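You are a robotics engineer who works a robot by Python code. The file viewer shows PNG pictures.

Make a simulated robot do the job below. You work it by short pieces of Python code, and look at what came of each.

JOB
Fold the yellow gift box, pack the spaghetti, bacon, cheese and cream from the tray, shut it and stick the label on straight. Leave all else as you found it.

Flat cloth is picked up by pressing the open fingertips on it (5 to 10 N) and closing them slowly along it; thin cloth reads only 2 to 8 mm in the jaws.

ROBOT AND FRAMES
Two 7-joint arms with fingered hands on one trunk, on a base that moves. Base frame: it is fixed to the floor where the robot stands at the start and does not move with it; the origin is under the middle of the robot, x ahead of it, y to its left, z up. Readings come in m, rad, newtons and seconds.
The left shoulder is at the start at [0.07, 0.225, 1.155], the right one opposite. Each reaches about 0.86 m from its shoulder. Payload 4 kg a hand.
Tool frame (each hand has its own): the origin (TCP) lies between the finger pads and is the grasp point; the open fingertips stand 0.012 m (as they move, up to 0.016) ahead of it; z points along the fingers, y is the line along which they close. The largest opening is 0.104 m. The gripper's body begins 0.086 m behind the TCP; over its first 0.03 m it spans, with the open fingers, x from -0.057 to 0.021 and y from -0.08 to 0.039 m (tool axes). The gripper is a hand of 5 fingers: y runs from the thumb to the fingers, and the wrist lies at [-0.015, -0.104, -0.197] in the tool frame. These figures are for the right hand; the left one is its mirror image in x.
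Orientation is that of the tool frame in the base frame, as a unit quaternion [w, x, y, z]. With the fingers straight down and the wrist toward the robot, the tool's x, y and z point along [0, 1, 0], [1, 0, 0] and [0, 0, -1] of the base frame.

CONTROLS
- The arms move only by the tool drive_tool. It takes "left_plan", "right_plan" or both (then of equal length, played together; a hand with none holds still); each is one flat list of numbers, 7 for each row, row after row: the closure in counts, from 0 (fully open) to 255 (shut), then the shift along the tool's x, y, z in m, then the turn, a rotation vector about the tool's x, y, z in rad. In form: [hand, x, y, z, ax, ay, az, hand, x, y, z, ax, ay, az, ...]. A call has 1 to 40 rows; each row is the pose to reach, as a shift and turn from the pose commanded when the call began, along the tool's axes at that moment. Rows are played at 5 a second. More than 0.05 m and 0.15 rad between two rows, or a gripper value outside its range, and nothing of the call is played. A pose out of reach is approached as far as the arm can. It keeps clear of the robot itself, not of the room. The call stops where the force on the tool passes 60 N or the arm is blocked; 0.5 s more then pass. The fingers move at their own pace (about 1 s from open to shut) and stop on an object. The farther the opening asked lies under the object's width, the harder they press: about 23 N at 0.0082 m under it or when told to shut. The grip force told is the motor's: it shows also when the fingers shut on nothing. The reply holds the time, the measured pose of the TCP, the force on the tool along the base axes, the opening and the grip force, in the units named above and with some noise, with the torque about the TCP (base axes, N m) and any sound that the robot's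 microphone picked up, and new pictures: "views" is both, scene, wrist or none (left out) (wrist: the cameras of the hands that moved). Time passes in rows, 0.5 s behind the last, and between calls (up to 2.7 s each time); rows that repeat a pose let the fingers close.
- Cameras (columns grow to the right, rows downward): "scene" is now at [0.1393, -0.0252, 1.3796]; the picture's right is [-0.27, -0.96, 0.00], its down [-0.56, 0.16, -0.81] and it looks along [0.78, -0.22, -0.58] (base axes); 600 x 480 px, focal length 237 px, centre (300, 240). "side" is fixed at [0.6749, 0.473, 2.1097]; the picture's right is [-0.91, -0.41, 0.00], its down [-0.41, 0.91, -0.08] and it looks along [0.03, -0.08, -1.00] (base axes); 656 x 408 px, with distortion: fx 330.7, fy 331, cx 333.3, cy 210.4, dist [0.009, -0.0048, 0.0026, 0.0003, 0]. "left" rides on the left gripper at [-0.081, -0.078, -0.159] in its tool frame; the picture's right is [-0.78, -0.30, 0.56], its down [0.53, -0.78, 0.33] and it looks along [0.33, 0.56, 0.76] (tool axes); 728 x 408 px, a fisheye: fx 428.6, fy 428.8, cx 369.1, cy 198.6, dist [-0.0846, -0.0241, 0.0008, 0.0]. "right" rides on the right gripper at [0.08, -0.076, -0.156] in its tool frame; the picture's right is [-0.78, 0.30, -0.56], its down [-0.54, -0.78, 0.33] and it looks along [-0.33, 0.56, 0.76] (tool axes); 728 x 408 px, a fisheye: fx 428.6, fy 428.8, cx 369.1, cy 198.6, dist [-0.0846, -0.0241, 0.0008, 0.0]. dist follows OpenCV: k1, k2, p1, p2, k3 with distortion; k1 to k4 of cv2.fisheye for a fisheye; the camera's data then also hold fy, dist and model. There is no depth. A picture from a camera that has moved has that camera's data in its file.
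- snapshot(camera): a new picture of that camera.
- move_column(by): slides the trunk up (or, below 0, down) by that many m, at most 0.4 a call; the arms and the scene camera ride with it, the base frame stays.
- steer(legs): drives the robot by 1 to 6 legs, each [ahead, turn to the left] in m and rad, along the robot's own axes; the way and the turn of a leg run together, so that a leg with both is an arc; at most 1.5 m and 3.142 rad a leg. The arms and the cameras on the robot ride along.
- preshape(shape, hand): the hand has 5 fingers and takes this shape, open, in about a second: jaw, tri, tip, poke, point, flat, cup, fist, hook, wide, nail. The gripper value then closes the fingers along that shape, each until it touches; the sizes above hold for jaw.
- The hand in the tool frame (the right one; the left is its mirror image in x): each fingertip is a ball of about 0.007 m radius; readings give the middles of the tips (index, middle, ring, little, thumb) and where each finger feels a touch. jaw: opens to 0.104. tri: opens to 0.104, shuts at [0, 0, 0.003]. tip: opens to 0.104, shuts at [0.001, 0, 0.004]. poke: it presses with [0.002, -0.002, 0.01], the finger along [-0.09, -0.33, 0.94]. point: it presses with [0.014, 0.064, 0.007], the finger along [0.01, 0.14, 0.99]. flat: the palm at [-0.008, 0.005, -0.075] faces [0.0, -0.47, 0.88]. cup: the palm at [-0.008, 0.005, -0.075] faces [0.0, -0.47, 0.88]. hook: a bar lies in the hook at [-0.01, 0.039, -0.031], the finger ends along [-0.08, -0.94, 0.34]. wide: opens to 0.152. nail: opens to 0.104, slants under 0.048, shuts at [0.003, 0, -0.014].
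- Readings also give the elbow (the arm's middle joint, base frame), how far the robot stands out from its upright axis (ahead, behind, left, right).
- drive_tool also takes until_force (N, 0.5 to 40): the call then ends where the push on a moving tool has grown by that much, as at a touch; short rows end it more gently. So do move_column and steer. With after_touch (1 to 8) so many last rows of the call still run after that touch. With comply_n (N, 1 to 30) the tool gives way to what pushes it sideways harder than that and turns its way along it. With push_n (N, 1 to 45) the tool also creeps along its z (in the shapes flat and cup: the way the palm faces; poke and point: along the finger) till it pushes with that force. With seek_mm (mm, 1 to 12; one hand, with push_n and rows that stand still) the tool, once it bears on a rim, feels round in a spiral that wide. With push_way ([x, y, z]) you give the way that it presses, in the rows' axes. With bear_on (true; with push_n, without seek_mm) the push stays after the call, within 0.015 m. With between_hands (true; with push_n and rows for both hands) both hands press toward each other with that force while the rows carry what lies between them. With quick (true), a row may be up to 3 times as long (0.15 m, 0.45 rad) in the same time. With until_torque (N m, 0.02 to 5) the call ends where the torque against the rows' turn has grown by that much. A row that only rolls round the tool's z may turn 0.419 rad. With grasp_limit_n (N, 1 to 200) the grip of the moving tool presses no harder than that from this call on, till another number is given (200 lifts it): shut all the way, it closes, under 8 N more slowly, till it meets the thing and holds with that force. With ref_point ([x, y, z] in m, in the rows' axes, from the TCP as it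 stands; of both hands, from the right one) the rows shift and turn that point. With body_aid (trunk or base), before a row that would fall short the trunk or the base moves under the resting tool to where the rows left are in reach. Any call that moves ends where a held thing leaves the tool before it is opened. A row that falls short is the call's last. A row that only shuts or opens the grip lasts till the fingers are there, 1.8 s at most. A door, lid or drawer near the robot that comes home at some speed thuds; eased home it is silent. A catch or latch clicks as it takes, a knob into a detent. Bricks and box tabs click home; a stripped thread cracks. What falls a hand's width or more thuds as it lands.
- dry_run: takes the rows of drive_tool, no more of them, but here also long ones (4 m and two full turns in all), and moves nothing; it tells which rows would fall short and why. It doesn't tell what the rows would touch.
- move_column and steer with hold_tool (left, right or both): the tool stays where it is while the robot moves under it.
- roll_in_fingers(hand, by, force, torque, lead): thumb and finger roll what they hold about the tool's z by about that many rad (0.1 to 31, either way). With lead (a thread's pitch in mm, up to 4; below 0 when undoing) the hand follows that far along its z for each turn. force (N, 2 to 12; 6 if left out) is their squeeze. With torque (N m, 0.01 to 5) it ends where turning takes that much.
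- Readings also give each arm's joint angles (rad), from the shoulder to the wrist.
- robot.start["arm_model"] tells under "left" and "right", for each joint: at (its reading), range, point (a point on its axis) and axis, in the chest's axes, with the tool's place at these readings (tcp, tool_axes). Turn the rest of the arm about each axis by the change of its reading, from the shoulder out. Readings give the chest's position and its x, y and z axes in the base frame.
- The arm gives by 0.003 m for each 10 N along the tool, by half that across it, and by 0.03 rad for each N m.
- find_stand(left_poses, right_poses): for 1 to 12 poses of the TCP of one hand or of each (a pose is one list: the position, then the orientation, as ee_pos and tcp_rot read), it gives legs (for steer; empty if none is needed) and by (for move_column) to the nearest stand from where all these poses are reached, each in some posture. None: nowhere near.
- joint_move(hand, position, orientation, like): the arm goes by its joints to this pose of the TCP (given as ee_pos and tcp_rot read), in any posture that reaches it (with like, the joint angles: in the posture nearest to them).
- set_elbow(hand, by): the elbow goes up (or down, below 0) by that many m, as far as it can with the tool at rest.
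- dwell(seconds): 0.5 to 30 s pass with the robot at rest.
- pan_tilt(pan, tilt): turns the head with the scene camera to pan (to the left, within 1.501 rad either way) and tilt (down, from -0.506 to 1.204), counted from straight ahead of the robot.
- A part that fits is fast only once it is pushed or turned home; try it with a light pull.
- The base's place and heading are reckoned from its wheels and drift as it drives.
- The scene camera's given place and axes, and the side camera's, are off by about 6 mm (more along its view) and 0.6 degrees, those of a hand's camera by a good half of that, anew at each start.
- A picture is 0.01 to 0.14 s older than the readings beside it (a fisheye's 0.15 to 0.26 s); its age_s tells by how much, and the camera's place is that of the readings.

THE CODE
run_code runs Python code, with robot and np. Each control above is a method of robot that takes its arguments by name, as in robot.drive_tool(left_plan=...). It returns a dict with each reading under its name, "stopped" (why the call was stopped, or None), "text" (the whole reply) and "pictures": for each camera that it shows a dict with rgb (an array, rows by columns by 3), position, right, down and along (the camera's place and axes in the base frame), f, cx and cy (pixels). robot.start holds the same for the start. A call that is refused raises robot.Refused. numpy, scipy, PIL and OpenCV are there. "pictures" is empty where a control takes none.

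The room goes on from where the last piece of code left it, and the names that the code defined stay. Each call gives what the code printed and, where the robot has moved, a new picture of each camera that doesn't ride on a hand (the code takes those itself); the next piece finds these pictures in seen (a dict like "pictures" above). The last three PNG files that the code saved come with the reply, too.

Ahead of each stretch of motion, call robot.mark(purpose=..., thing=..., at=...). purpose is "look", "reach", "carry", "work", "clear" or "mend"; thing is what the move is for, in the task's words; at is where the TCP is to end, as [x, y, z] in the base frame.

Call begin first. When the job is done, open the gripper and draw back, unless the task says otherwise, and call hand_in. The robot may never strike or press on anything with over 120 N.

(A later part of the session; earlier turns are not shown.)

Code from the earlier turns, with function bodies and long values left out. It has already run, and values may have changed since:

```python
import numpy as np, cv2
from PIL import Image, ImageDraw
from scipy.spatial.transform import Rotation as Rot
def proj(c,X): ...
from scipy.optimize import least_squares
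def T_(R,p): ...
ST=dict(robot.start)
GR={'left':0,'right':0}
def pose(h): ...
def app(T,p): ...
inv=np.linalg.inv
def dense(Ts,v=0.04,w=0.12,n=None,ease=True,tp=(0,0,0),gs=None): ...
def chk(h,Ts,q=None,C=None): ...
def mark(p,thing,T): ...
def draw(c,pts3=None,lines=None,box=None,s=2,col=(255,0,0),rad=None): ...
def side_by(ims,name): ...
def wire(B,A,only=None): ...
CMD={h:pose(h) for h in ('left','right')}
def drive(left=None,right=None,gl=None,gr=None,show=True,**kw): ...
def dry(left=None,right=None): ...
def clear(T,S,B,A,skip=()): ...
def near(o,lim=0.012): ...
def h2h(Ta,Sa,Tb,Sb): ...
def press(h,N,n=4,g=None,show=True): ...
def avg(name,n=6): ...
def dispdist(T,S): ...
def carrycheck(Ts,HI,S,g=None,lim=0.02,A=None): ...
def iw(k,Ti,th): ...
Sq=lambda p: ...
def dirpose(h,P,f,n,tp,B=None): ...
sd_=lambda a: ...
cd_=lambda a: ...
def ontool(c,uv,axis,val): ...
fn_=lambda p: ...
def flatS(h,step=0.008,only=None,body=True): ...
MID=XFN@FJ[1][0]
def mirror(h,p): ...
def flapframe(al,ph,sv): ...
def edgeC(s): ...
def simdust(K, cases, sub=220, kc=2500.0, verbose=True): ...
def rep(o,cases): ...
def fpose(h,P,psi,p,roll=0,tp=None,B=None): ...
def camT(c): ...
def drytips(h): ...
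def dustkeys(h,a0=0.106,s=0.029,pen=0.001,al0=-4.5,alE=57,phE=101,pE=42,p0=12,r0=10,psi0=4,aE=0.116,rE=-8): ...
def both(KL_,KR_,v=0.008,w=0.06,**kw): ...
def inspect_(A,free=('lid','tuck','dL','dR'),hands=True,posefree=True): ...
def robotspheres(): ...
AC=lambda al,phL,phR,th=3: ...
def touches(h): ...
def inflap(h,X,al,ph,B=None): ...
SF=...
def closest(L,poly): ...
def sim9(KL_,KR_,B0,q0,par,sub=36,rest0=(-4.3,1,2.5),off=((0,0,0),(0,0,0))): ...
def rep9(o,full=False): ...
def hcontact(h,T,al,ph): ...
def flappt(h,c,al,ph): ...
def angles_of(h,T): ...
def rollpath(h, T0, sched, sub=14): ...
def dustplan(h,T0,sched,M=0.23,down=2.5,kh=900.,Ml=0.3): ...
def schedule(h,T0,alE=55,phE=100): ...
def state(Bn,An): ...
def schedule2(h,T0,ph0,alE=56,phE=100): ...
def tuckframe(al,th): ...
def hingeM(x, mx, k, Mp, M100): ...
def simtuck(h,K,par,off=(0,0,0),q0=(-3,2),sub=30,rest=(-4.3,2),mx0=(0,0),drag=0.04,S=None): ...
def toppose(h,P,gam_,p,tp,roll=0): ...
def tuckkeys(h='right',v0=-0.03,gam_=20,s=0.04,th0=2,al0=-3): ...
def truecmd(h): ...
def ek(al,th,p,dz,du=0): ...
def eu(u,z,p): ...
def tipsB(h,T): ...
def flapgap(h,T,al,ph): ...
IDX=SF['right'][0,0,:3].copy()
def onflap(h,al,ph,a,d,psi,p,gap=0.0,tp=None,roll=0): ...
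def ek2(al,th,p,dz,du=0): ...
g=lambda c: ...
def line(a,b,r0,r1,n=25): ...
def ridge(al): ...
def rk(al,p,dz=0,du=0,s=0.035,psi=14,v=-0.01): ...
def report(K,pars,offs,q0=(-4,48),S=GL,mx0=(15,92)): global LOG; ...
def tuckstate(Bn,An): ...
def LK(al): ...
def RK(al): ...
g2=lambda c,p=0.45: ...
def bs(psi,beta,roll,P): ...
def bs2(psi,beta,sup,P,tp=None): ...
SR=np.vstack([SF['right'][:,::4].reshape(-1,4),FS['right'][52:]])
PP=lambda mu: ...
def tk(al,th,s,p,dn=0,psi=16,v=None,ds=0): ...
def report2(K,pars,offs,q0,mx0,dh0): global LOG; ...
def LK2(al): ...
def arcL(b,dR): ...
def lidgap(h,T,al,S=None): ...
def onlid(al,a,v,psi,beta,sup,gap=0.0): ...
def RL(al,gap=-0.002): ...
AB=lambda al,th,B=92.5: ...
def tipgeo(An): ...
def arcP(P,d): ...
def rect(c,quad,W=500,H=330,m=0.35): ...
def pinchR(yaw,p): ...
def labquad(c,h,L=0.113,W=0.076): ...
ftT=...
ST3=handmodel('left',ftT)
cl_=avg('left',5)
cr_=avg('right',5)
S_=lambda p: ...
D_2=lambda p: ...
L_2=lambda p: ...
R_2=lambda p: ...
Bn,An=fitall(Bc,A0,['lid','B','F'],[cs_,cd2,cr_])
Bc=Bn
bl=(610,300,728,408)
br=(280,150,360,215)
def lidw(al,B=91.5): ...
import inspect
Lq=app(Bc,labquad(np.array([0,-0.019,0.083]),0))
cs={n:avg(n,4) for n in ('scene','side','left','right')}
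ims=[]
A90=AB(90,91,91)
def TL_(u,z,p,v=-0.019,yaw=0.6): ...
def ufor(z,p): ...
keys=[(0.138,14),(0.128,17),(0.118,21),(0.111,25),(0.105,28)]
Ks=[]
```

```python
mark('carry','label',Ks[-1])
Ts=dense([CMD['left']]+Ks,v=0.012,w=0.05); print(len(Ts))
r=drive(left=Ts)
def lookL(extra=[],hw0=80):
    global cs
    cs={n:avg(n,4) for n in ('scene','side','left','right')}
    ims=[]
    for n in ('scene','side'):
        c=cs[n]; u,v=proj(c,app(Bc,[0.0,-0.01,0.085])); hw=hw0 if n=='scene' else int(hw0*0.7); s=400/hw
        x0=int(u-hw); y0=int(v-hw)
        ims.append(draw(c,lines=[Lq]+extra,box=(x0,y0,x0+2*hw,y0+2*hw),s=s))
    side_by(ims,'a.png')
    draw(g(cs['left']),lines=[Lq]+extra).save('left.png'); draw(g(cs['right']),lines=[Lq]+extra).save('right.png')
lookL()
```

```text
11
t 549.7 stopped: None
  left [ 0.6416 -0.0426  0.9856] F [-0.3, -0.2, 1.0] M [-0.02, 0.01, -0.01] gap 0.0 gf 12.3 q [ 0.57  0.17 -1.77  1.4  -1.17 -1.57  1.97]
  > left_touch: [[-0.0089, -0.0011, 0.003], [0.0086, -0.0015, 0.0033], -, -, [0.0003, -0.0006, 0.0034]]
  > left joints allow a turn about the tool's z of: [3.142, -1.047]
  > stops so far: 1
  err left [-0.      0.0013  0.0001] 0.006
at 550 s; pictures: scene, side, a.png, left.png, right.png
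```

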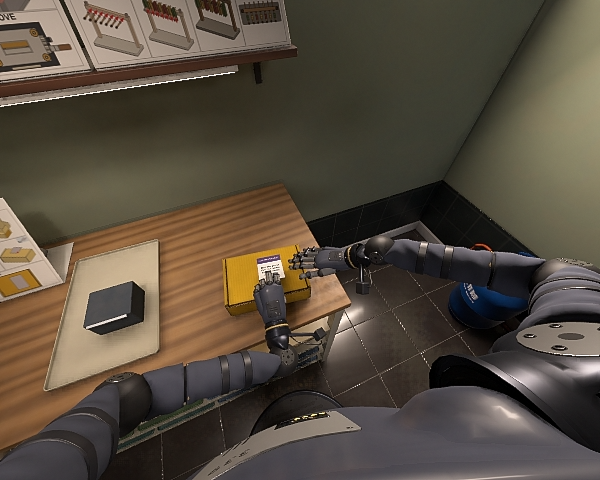

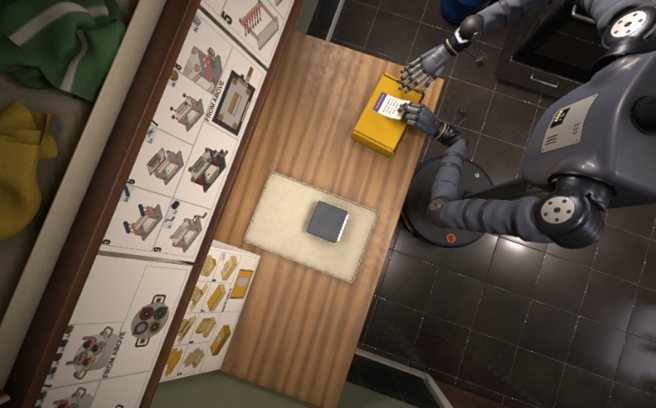

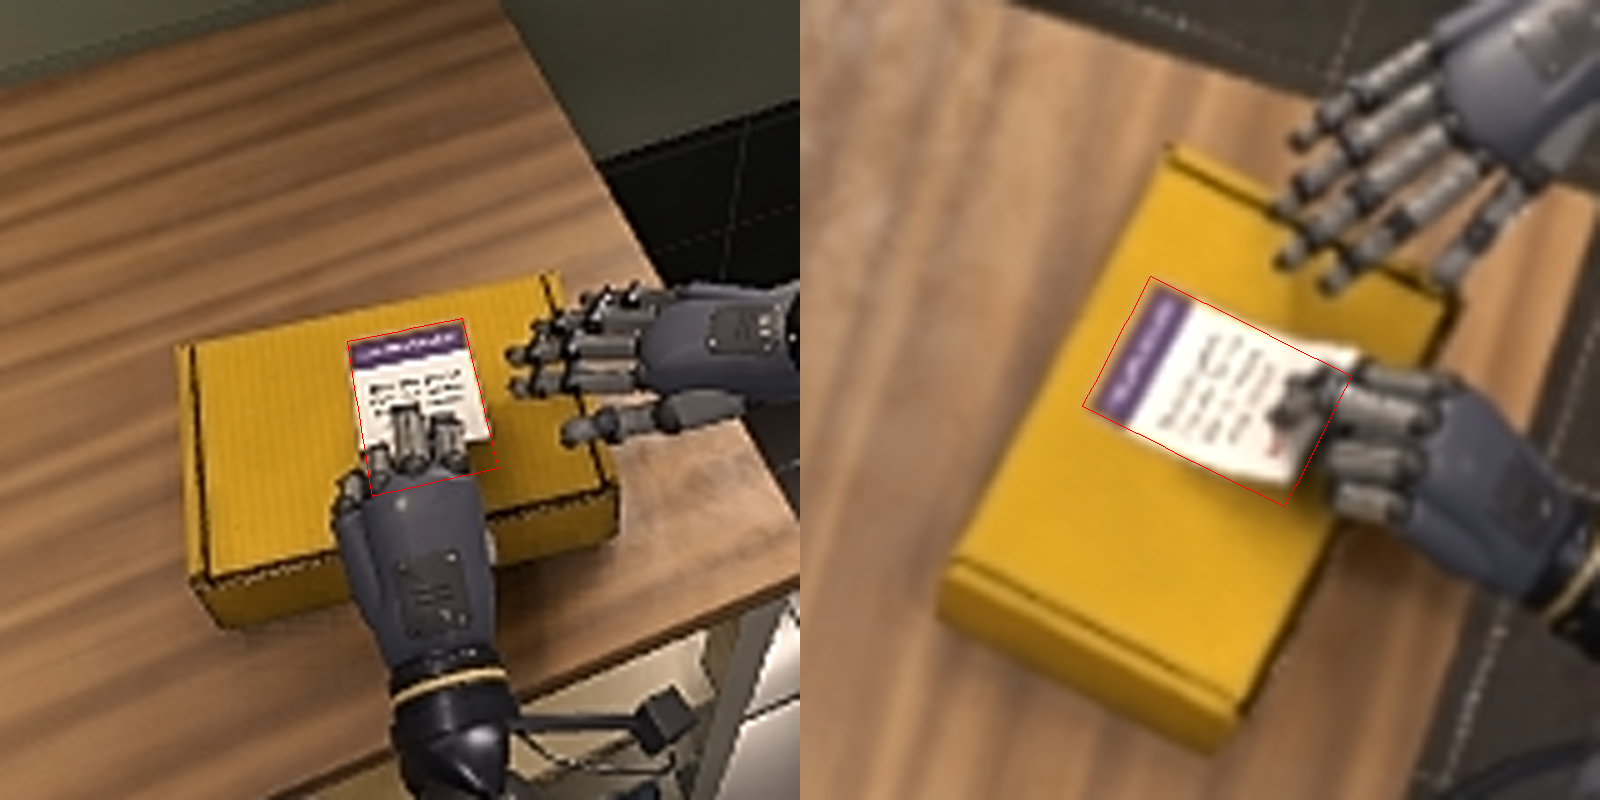

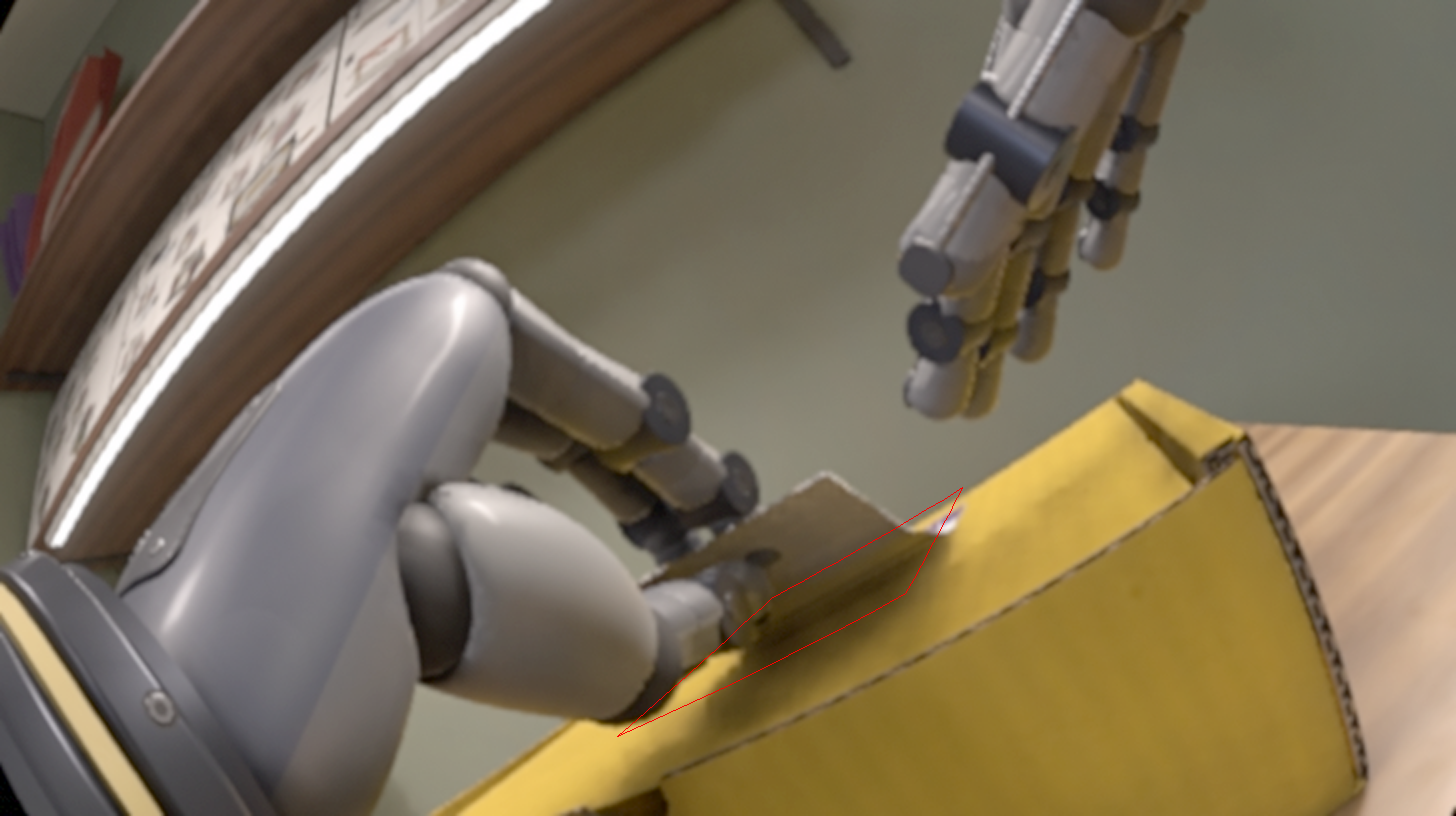

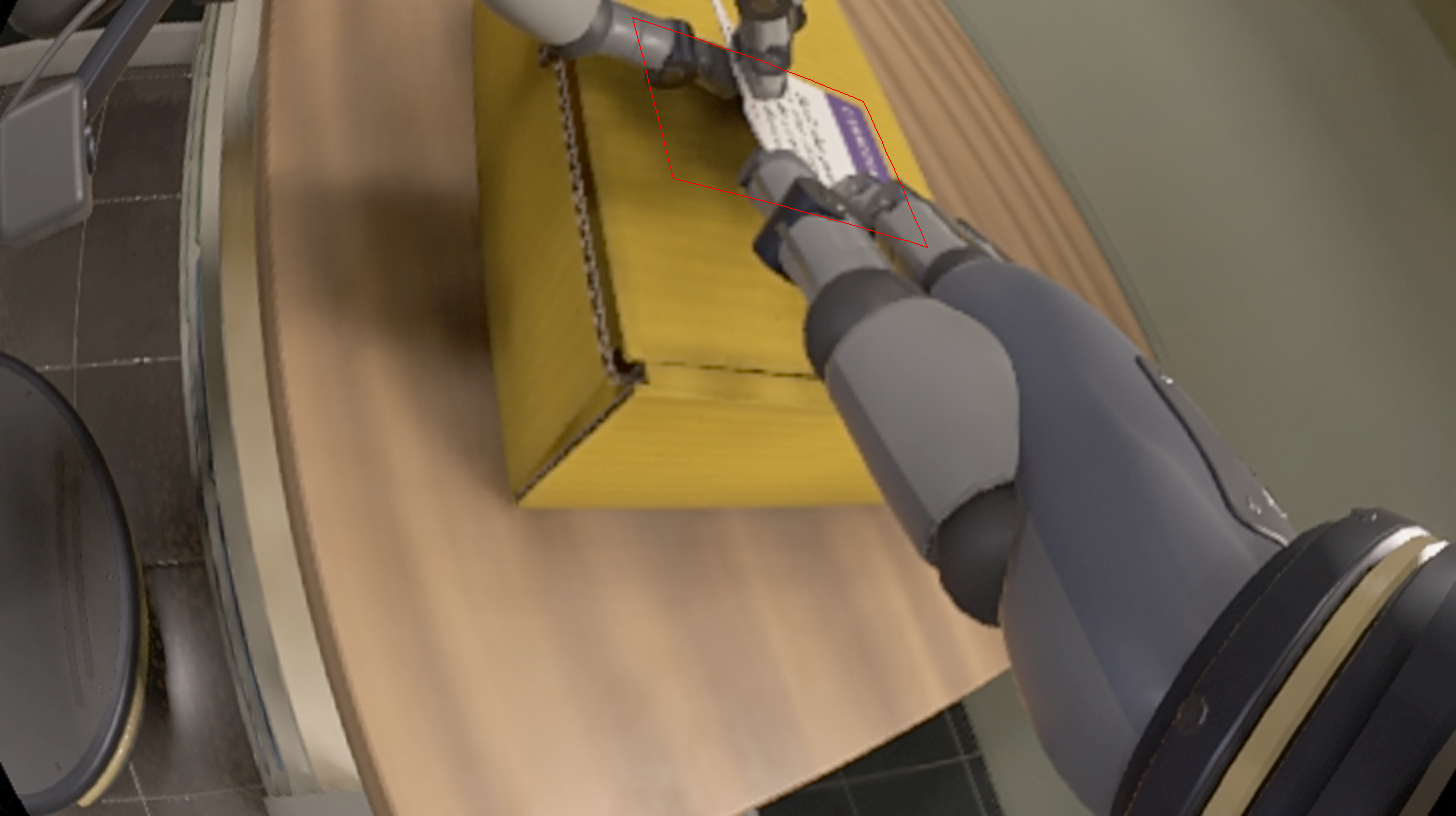

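```python
ex=Bc[:3,0]; ey=Bc[:3,1]
def topv(c,z=0.081,res=0.0004):
    o=app(Bc,[0,0,z]); us=np.arange(0.11,-0.11,-res); vs=np.arange(0.15,-0.15,-res)
    U,V=np.meshgrid(us,vs,indexing='ij'); X=o+U[...,None]*ex+V[...,None]*ey
    uv=proj(c,X.reshape(-1,3)).reshape(U.shape+(2,)).astype(np.float32)
    im=cv2.remap(np.ascontiguousarray(c['rgb']),uv[...,0],uv[...,1],cv2.INTER_CUBIC)
    return im,us,vs
def topim(c,z=0.081):
    im,us,vs=topv(c,z); I=Image.fromarray(im); d=ImageDraw.Draw(I)
    f=lambda u,v:((0.15-v)/0.0004,(0.11-u)/0.0004)
    for u in(-0.08,0.08): d.line([f(u,0.14),f(u,-0.14)],fill=(0,255,255))
    for v in(-0.114,0.114): d.line([f(0.1,v),f(-0.1,v)],fill=(0,255,255))
    d.line([f(0.0565,0.019),f(0.0565,-0.057),f(-0.0565,-0.057),f(-0.0565,0.019),f(0.0565,0.019)],fill=(255,0,0))
    return I
side_by([topim(avg('scene',10)),topim(avg('side',10))],'a.png')
```

```text
at 550 s; pictures: a.png
```

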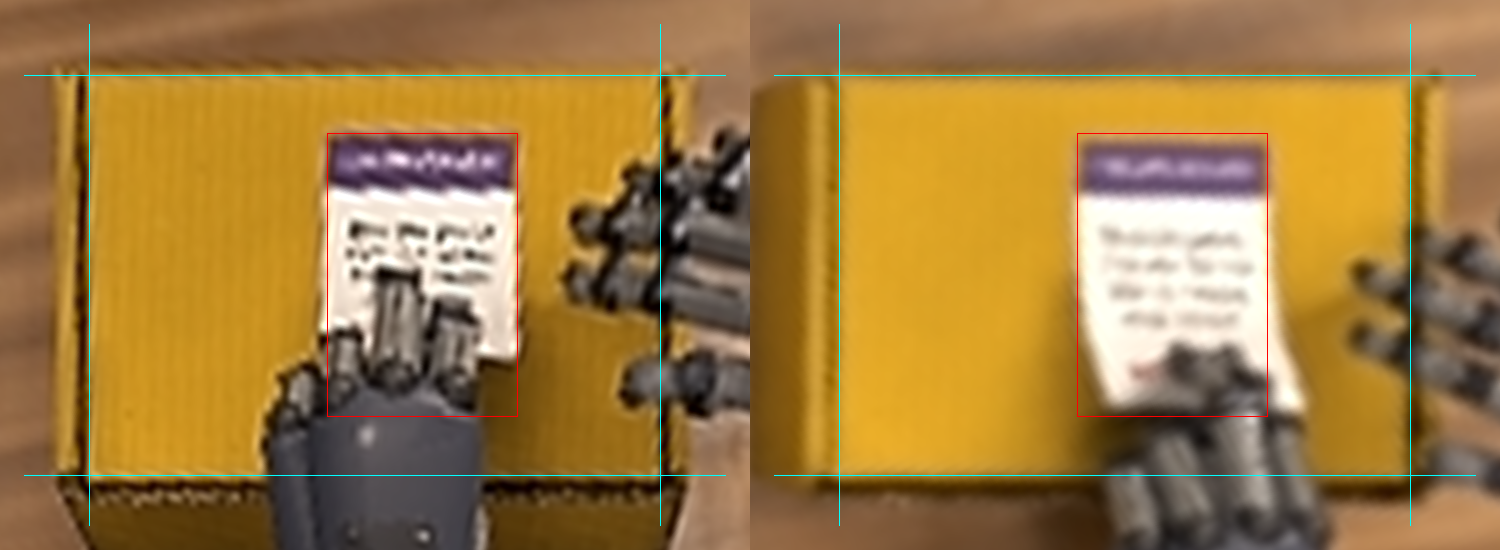

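```python
TR=inv(Bc)@CMD['right']; TLb=inv(Bc)@CMD['left']
print(np.round(tipsB('right',TR),4)); print(np.round(np.array(ST['right_fingertips']),4)); print(MID,IDX)
# identify bs2 parameters of the present pose
def f(x): 
    T=bs2(x[0],x[1],x[2],app(TR,MID),MID); return Rot.from_matrix(T[:3,:3].T@TR[:3,:3]).as_rotvec()
o=least_squares(f,[60,20,0]); print(o.x,o.cost)
print(SR.shape, np.round(SF['right'][:,:,:],3)[0])
for psi in (60,75,90):
  for beta in (10,15,20,25):
    for sup in (-8,0,8,15):
        T=bs2(psi,beta,sup,np.array([0.04,-0.015,0.09]),MID); tp=tipsB('right',T)
        X=app(T,SR[:,:3]); zb=X[:,2]-SR[:,3]; 
        if sup in (0,8): print(psi,beta,sup,'tipz',np.round((tp[:,2]-0.09)*1000).astype(int),'low',np.argsort(zb)[:5],np.round((np.sort(zb)[:5]-0.083)*1000).astype(int),'h2h',round(h2h(Bc@T,SR,CMD['left'],ST3)*1000))
```

```text
[[-0.0223 -0.0786  0.1143]
 [ 0.0015 -0.0812  0.11  ]
 [ 0.0169 -0.1007  0.1123]
 [ 0.0226 -0.1328  0.1207]
 [-0.0679 -0.1002  0.1301]]
[[ 0.0127  0.096  -0.0252]
 [-0.0103  0.1056 -0.0182]
 [-0.0323  0.0972 -0.0237]
 [-0.0549  0.0757 -0.0357]
 [ 0.0412  0.056  -0.0465]]
[-0.0098  0.1063 -0.0203] [ 0.012   0.0966 -0.0255]
[58.8327 20.1392  1.4067] 3.328212359293563e-18
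(83, 4) [[ 0.012  0.097 -0.025  0.007]
 [ 0.012  0.096 -0.027  0.007]
 [ 0.012  0.095 -0.028  0.007]
 [ 0.012  0.094 -0.029  0.007]
 [ 0.012  0.093 -0.03   0.007]
 [ 0.012  0.092 -0.032  0.007]
 [ 0.012  0.092 -0.032  0.007]
 [ 0.012  0.091 -0.034  0.007]
 [ 0.012  0.09  -0.035  0.007]
 [ 0.012  0.089 -0.036  0.007]
 [ 0.012  0.088 -0.037  0.007]
 [ 0.012  0.087 -0.038  0.007]
 [ 0.012  0.086 -0.039  0.007]
 [ 0.012  0.085 -0.04   0.007]
 [ 0.012  0.084 -0.041  0.007]
 [ 0.012  0.083 -0.042  0.008]
 [ 0.012  0.082 -0.043  0.008]
 [ 0.012  0.081 -0.044  0.008]
 [ 0.012  0.08  -0.044  0.008]
 [ 0.012  0.079 -0.045  0.008]
 [ 0.012  0.078 -0.047  0.008]
 [ 0.012  0.077 -0.048  0.008]
 [ 0.012  0.076 -0.048  0.008]
 [ 0.012  0.075 -0.049  0.008]
 [ 0.012  0.074 -0.05   0.008]
 [ 0.012  0.072 -0.052  0.008]
 [ 0.012  0.072 -0.052  0.008]
 [ 0.012  0.071 -0.053  0.008]
 [ 0.012  0.069 -0.054  0.008]
 [ 0.012  0.068 -0.055  0.008]
 [ 0.012  0.067 -0.055  0.008]
 [ 0.012  0.066 -0.056  0.008]
 [ 0.012  0.064 -0.057  0.008]
 [ 0.012  0.063 -0.058  0.008]
 [ 0.012  0.062 -0.058  0.008]
 [ 0.012  0.061 -0.059  0.008]
 [ 0.012  0.059 -0.06   0.008]
 [ 0.012  0.058 -0.061  0.008]
 [ 0.011  0.057 -0.061  0.008]
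 [ 0.011  0.056 -0.062  0.008]
 [ 0.011  0.055 -0.063  0.008]
 [ 0.011  0.053 -0.064  0.008]
 [ 0.011  0.053 -0.064  0.008]
 [ 0.011  0.051 -0.065  0.009]
 [ 0.011  0.05  -0.066  0.009]
 [ 0.011  0.048 -0.066  0.009]
 [ 0.011  0.048 -0.067  0.009]
 [ 0.011  0.046 -0.068  0.009]
 [ 0.011  0.045 -0.069  0.009]
 [ 0.011  0.044 -0.069  0.009]]
60 10 0 tipz [2 0 1 6 9] low [13 26  0 14 27] [0 1 2 4 5] h2h -3
60 10 8 tipz [ 5  0 -2  0 16] low [26 39 13 27 40] [-2  0  0  1  2] h2h -6
60 15 0 tipz [ 3  0  2  9 14] low [13 26  0 14 27] [0 2 3 4 6] h2h -6
60 15 8 tipz [ 6  0 -1  3 21] low [26 13 27 39 14] [-1  0  3  3  4] h2h -6
60 20 0 tipz [ 4  0  3 12 19] low [13 26  0 14 27] [0 3 4 4 7] h2h -7
60 20 8 tipz [ 7  0  0  6 25] low [26 13 27 14 39] [0 0 4 5 6] h2h -4
60 25 0 tipz [ 5  0  4 14 23] low [13 26  0 14 27] [0 4 5 5 8] h2h -6
60 25 8 tipz [ 7  0  1  9 30] low [13 26 14 27  0] [0 1 5 5 7] h2h -4
75 10 0 tipz [2 0 1 6 9] low [13 26  0 14 27] [0 1 2 4 5] h2h 15
75 10 8 tipz [ 5  0 -2  0 16] low [26 39 13 27 40] [-2  0  0  1  2] h2h 13
75 15 0 tipz [ 3  0  2  9 14] low [13 26  0 14 27] [0 2 3 4 6] h2h 13
75 15 8 tipz [ 6  0 -1  3 21] low [26 13 27 39 14] [-1  0  3  3  4] h2h 12
75 20 0 tipz [ 4  0  3 12 19] low [13 26  0 14 27] [0 3 4 4 7] h2h 12
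75 20 8 tipz [ 7  0  0  6 25] low [26 13 27 14 39] [0 0 4 5 6] h2h 12
75 25 0 tipz [ 5  0  4 14 23] low [13 26  0 14 27] [0 4 5 5 8] h2h 11
75 25 8 tipz [ 7  0  1  9 30] low [13 26 14 27  0] [0 1 5 5 7] h2h 11
90 10 0 tipz [2 0 1 6 9] low [13 26  0 14 27] [0 1 2 4 5] h2h 33
90 10 8 tipz [ 5  0 -2  0 16] low [26 39 13 27 40] [-2  0  0  1  2] h2h 32
90 15 0 tipz [ 3  0  2  9 14] low [13 26  0 14 27] [0 2 3 4 6] h2h 32
90 15 8 tipz [ 6  0 -1  3 21] low [26 13 27 39 14] [-1  0  3  3  4] h2h 30
90 20 0 tipz [ 4  0  3 12 19] low [13 26  0 14 27] [0 3 4 4 7] h2h 30
90 20 8 tipz [ 7  0  0  6 25] low [26 13 27 14 39] [0 0 4 5 6] h2h 29
90 25 0 tipz [ 5  0  4 14 23] low [13 26  0 14 27] [0 4 5 5 8] h2h 29
90 25 8 tipz [ 7  0  1  9 30] low [13 26 14 27  0] [0 1 5 5 7] h2h 28
at 550 s; pictures: none, as the robot has not moved
```

```python
def RP(u,v,z=0.090,psi=85,beta=11,sup=0): return Bc@bs2(psi,beta,sup,np.array([u,v,z]),MID)
for psi in (75,80,85,90):
    Ks=[RP(0.02,-0.055,0.108,psi),RP(0.027,-0.03,0.1,psi),RP(0.027,-0.03,0.088,psi),RP(0.027,0.012,0.088,psi),RP(-0.027,0.012,0.085,psi),RP(-0.027,-0.04,0.085,psi)]
    print(psi,[round(h2h(T,SR,CMD['left'],ST3)*1000) for T in Ks[:3]]); q=chk('right',Ks)
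    print('   tips',np.round(tipsB('right',inv(Bc)@Ks[2])*1000).astype(int).tolist())
for beta in (9,11,14):
    T=inv(Bc)@RP(-0.027,0.012,0.085,85,beta); X=app(T,SR[:,:3]); zb=X[:,2]-SR[:,3]; o=np.argsort(zb)
    print(beta,[(int(j),int(round((zb[j]-0.078)*1000)),int(X[j,1]*1000)) for j in o[:22]])
print(ST['right_joint angles'])
```

```text
75 [29, 23, 24]
margins 0.93 1.0 1.01 1.06 0.93 0.95 q [ 0.37  0.83 -0.91  1.56  1.8  -0.65 -1.27]
   tips [[3, -35, 90], [27, -30, 88], [47, -45, 89], [61, -75, 94], [-35, -70, 98]]
80 [31, 24, 26]
margins 0.89 0.96 0.98 1.01 1.01 1.03 q [ 0.39  0.78 -0.86  1.48  1.83 -0.79 -1.37]
   tips [[4, -37, 90], [27, -30, 88], [48, -43, 89], [65, -72, 94], [-31, -76, 98]]
85 [33, 25, 28]
margins 0.87 0.93 0.96 0.97 1.07 1.02 q [ 0.43  0.73 -0.83  1.4   1.84 -0.91 -1.46]
   tips [[4, -39, 90], [27, -30, 88], [49, -41, 89], [69, -68, 94], [-27, -80, 98]]
90 [35, 27, 30]
margins 0.86 0.92 0.92 0.91 1.02 0.98 q [ 0.48  0.69 -0.83  1.31  1.85 -1.03 -1.54]
   tips [[5, -41, 90], [27, -30, 88], [50, -39, 89], [72, -64, 94], [-23, -85, 98]]
9 [(13, 0, 11), (26, 1, 1), (0, 2, 3), (14, 4, 6), (27, 4, -3), (1, 5, -1), (39, 5, -26), (52, 7, -38), (15, 7, 1), (40, 8, -30), (28, 8, -9), (53, 8, -45), (2, 8, -6), (54, 9, -52), (16, 9, -3), (55, 10, -59), (29, 10, -14), (56, 10, -66), (41, 10, -34), (3, 10, -11), (57, 11, -73), (58, 11, -80)]
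11 [(13, 0, 11), (26, 1, 1), (0, 2, 3), (14, 4, 6), (27, 5, -3), (1, 6, -1), (39, 6, -26), (15, 7, 1), (28, 9, -8), (52, 9, -38), (2, 9, -5), (40, 9, -29), (16, 10, -3), (53, 10, -45), (29, 11, -13), (54, 11, -51), (3, 11, -10), (41, 12, -33), (17, 12, -9), (55, 12, -58), (56, 13, -66), (30, 13, -19)]
14 [(13, 0, 11), (26, 2, 1), (0, 3, 3), (14, 4, 7), (27, 5, -3), (1, 6, -1), (15, 8, 2), (39, 8, -25), (28, 10, -8), (2, 10, -5), (16, 10, -2), (40, 11, -29), (52, 12, -37), (29, 12, -13), (3, 13, -10), (17, 13, -8), (53, 13, -44), (41, 14, -33), (54, 15, -51), (30, 15, -18), (4, 15, -15), (18, 16, -14)]
[0.506, 1.028, -1.091, 1.845, 1.229, -0.508, -0.356]
at 550 s; pictures: none, as the robot has not moved
```

```python
def RP(u,v,z=0.090,psi=80,beta=13,sup=0): return Bc@bs2(psi,beta,sup,np.array([u,v,z]),MID)
Ks=[RP(0.022,-0.042,0.106,76,15),RP(0.027,-0.027,0.094)]
mark('work','label',RP(0.027,-0.027,0.085))
Ts=dense([CMD['right']]+Ks,v=0.02,w=0.09); print(len(Ts))
r=drive(right=Ts)
r=press('right',8,n=6)
print(np.round(app(inv(Bc)@pose('right'),np.array(ST['right_fingertips'])),4))
lookL()
```

```text
7
t 551.6 stopped: None
  right [ 0.6742 -0.1484  0.9282] F [0.6, 0.5, -0.1] M [0.01, 0.01, 0.0] gap 0.0 gf 0.1 q [ 0.61  0.72 -1.    1.33  1.87 -0.82 -1.34]
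  > left_touch: [[-0.0081, -0.0011, 0.0035], [0.0077, -0.0011, 0.0029], -, -, [-0.0001, -0.0007, 0.002]]
  > right joints allow a turn about the tool's z of: [0.349, -2.269]
  > stops so far: 1
  err right [-0.0012 -0.0003  0.001 ] 0.005
t 553.3 stopped: None
  right [ 0.6753 -0.1476  0.9155] F [-0.3, -0.9, 6.1] M [0.48, -0.12, 0.03] gap 0.0 gf 0.0 q [ 0.59  0.69 -0.99  1.28  1.89 -0.82 -1.4 ]
  > left_mean force: [0.77, 0.22, -0.91]
  > left_touch: [[-0.0085, -0.0015, 0.0023], [0.0074, -0.0007, 0.0028], -, -, [-0.0003, -0.0011, 0.0032]]
  > right_mean force: [-0.24, -0.13, 2.71]
  > right_still pressing with: 8
  > right_touch: [[0.0136, 0.0961, -0.0218], [-0.011, 0.1062, -0.0161], -, -, -]
  > right joints allow a turn about the tool's z of: [0.349, -2.094]
  > stops so far: 1
[[ 0.0032 -0.0332  0.088 ]
 [ 0.027  -0.0261  0.0848]
 [ 0.0473 -0.0398  0.0858]
 [ 0.0651 -0.0678  0.0901]
 [-0.0334 -0.073   0.095 ]]
at 553 s; pictures: scene, side, a.png, left.png, right.png
```

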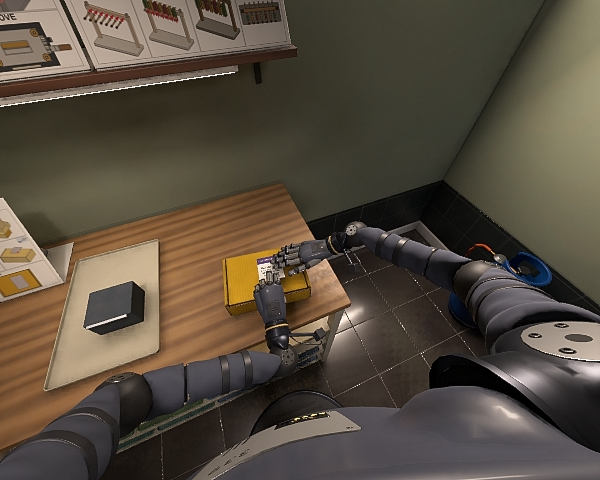

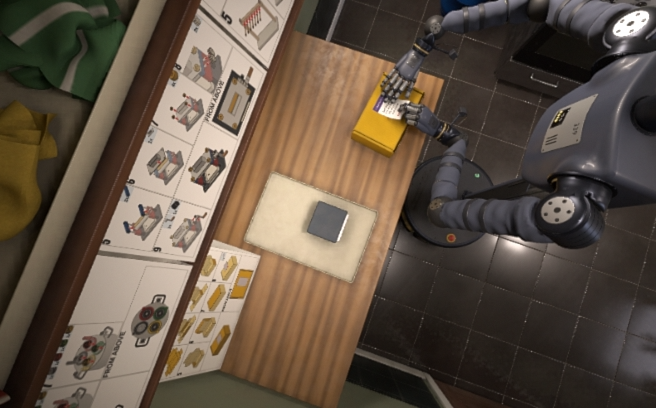

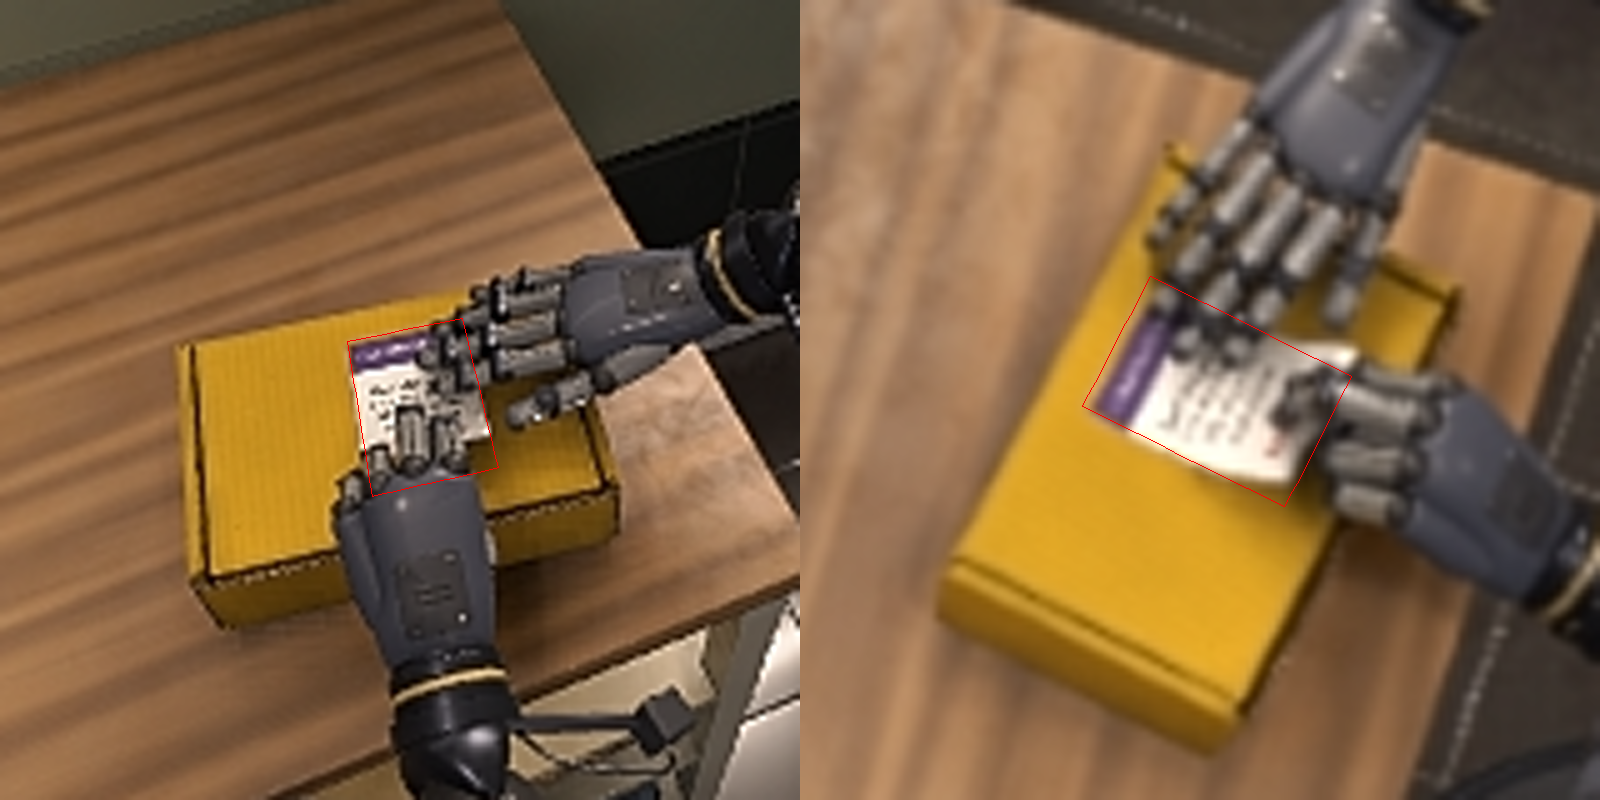

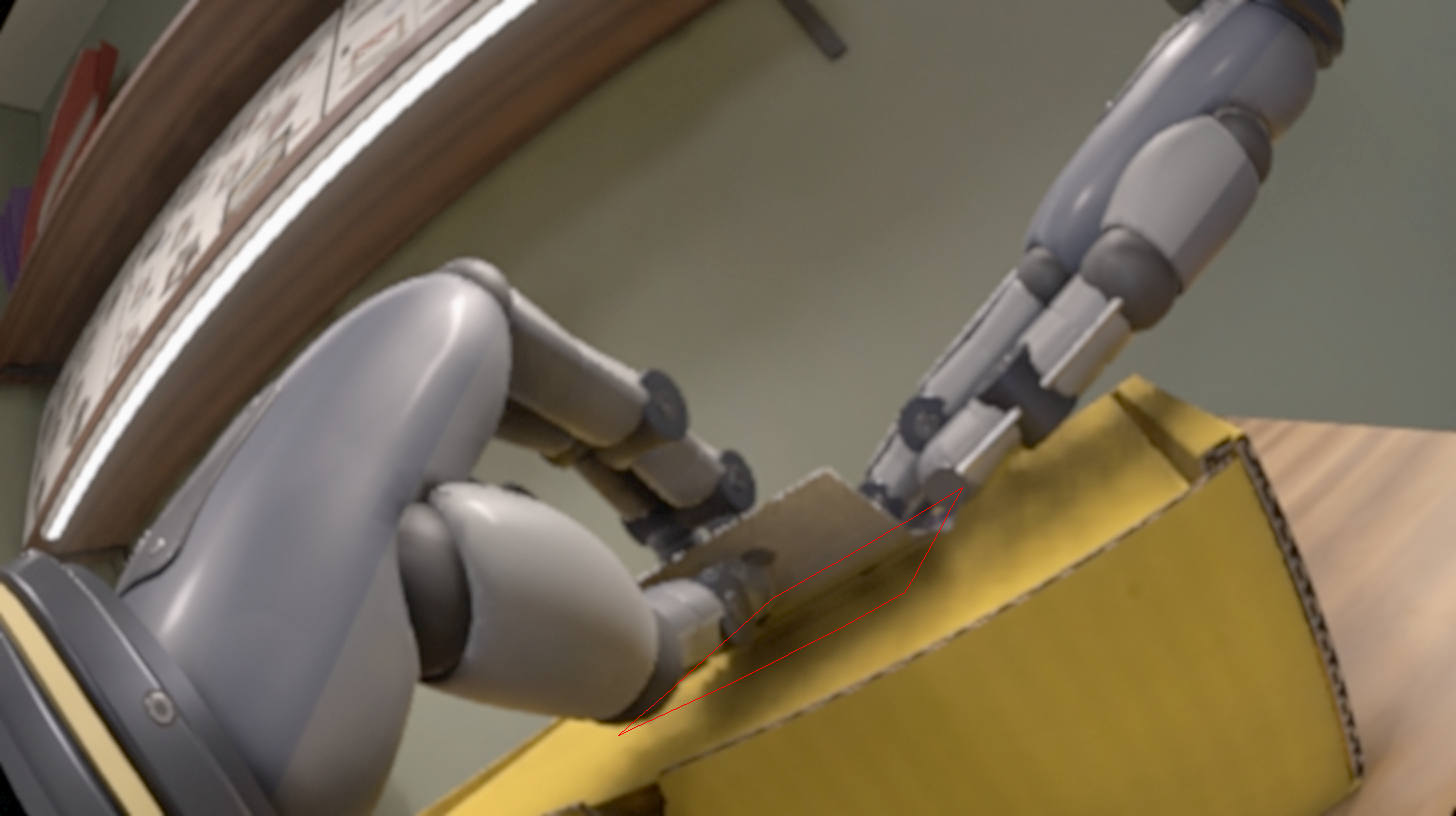

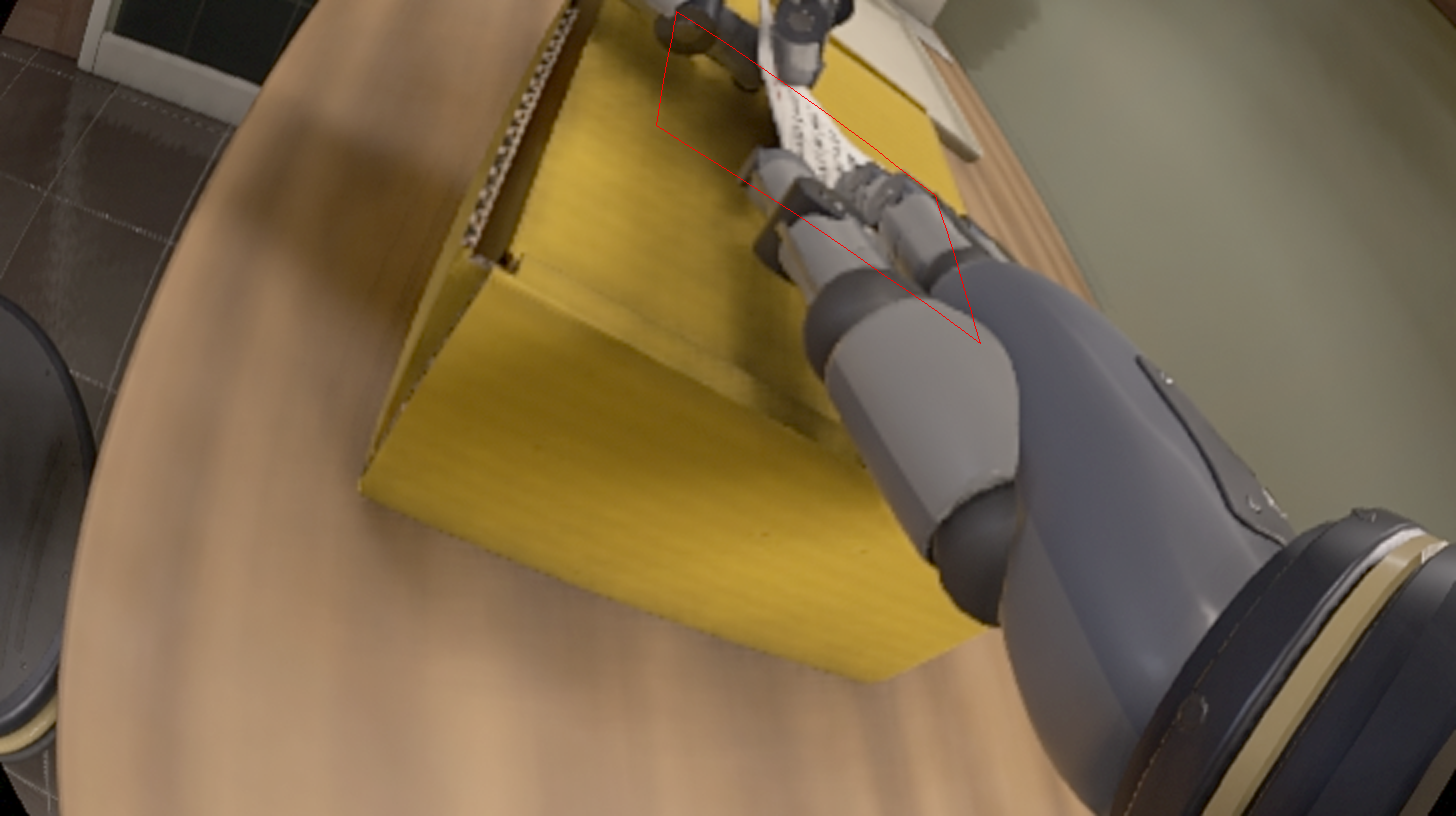

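```python
T0=CMD['left']
def along(T,d): return T@T_(np.eye(3),[0,0,d])
K1=along(T0,-0.035)
K2=Bc@T_(pinchR(-8,26),[-0.105,0.02,0.175])
K3=Bc@T_(pinchR(-28,22),[-0.12,0.13,0.24])
Ts=[T0]*1+dense([T0,K1,K2,K3],v=0.03,w=0.1); n=len(Ts); print(n)
gs=[]
for T in Ts:
    p=(inv(Bc)@T)[:3,3]; gs.append(float(np.interp(p[2],[0.135,0.21],[222,0])))
for T,g_ in zip(Ts,gs): print(np.round((inv(Bc)@T)[:3,3],3),round(g_),near(clear(T,ST3,Bc,A90),0.03),round(h2h(T,ST3,CMD['right'],SR)*1000))
chk('left',Ts[::3])
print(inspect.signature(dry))
print(dry(left=Ts,gl=gs))
```

```text
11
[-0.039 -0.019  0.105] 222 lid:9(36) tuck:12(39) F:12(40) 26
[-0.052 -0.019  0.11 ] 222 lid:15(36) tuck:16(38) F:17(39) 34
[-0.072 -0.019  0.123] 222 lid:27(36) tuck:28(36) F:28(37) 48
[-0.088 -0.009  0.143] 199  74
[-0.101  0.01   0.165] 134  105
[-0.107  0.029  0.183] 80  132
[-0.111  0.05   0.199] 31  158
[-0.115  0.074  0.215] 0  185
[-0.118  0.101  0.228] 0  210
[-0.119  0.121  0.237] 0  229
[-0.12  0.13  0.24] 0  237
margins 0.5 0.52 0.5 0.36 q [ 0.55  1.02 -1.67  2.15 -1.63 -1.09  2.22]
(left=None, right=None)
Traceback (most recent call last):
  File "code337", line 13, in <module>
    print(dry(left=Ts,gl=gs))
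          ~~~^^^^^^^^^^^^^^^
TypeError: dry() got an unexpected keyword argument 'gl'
at 553 s; pictures: none, as the robot has not moved
```

```python
d=dry(left=Ts); print(str(d)[:200])
mark('clear','label',Ts[-1])
r=drive(left=Ts,gl=gs)
lookL()
```

```text
dry: every row is in reach
left fingertips at the last pose, as now bent (base frame): [[0.569, 0.1, 1.123], [0.578, 0.113, 1.122], [0.529, 0.163, 1.14], [0.531, 0.175, 1.141], [0.569, 0.109, 1.114]]
{'stopped': None, 'text': 'every row is in reach\nleft fingertips at the last pose, as now bent (base frame): [[0.569, 0.1, 1.123], [0.578, 0.113, 1.122], [0.529, 0.163, 1.14], [0.531, 0.175, 1.141], 
t 557.5 stopped: None
  left [0.5699 0.1092 1.1193] F [0.8, 1.2, 0.5] M [-0.01, 0.03, -0.02] gap 0.0927 gf 0.1 q [ 0.9   0.99 -2.07  2.15 -1.56 -1.27  2.26]
  > left_touch: [-, -, -, -, [0.0003, -0.0495, 0.0054]]
  > right_still pressing with: 8
  > right_touch: [[0.0123, 0.0939, -0.0187], [-0.011, 0.1055, -0.0157], [-0.0334, 0.0972, -0.0183], -, -]
  > left joints allow a turn about the tool's z of: [4.363, -3.316]
  > stops so far: 1
  err left [ 0.0006 -0.0002 -0.0012] 0.003
at 558 s; pictures: scene, side, a.png, left.png, right.png
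```

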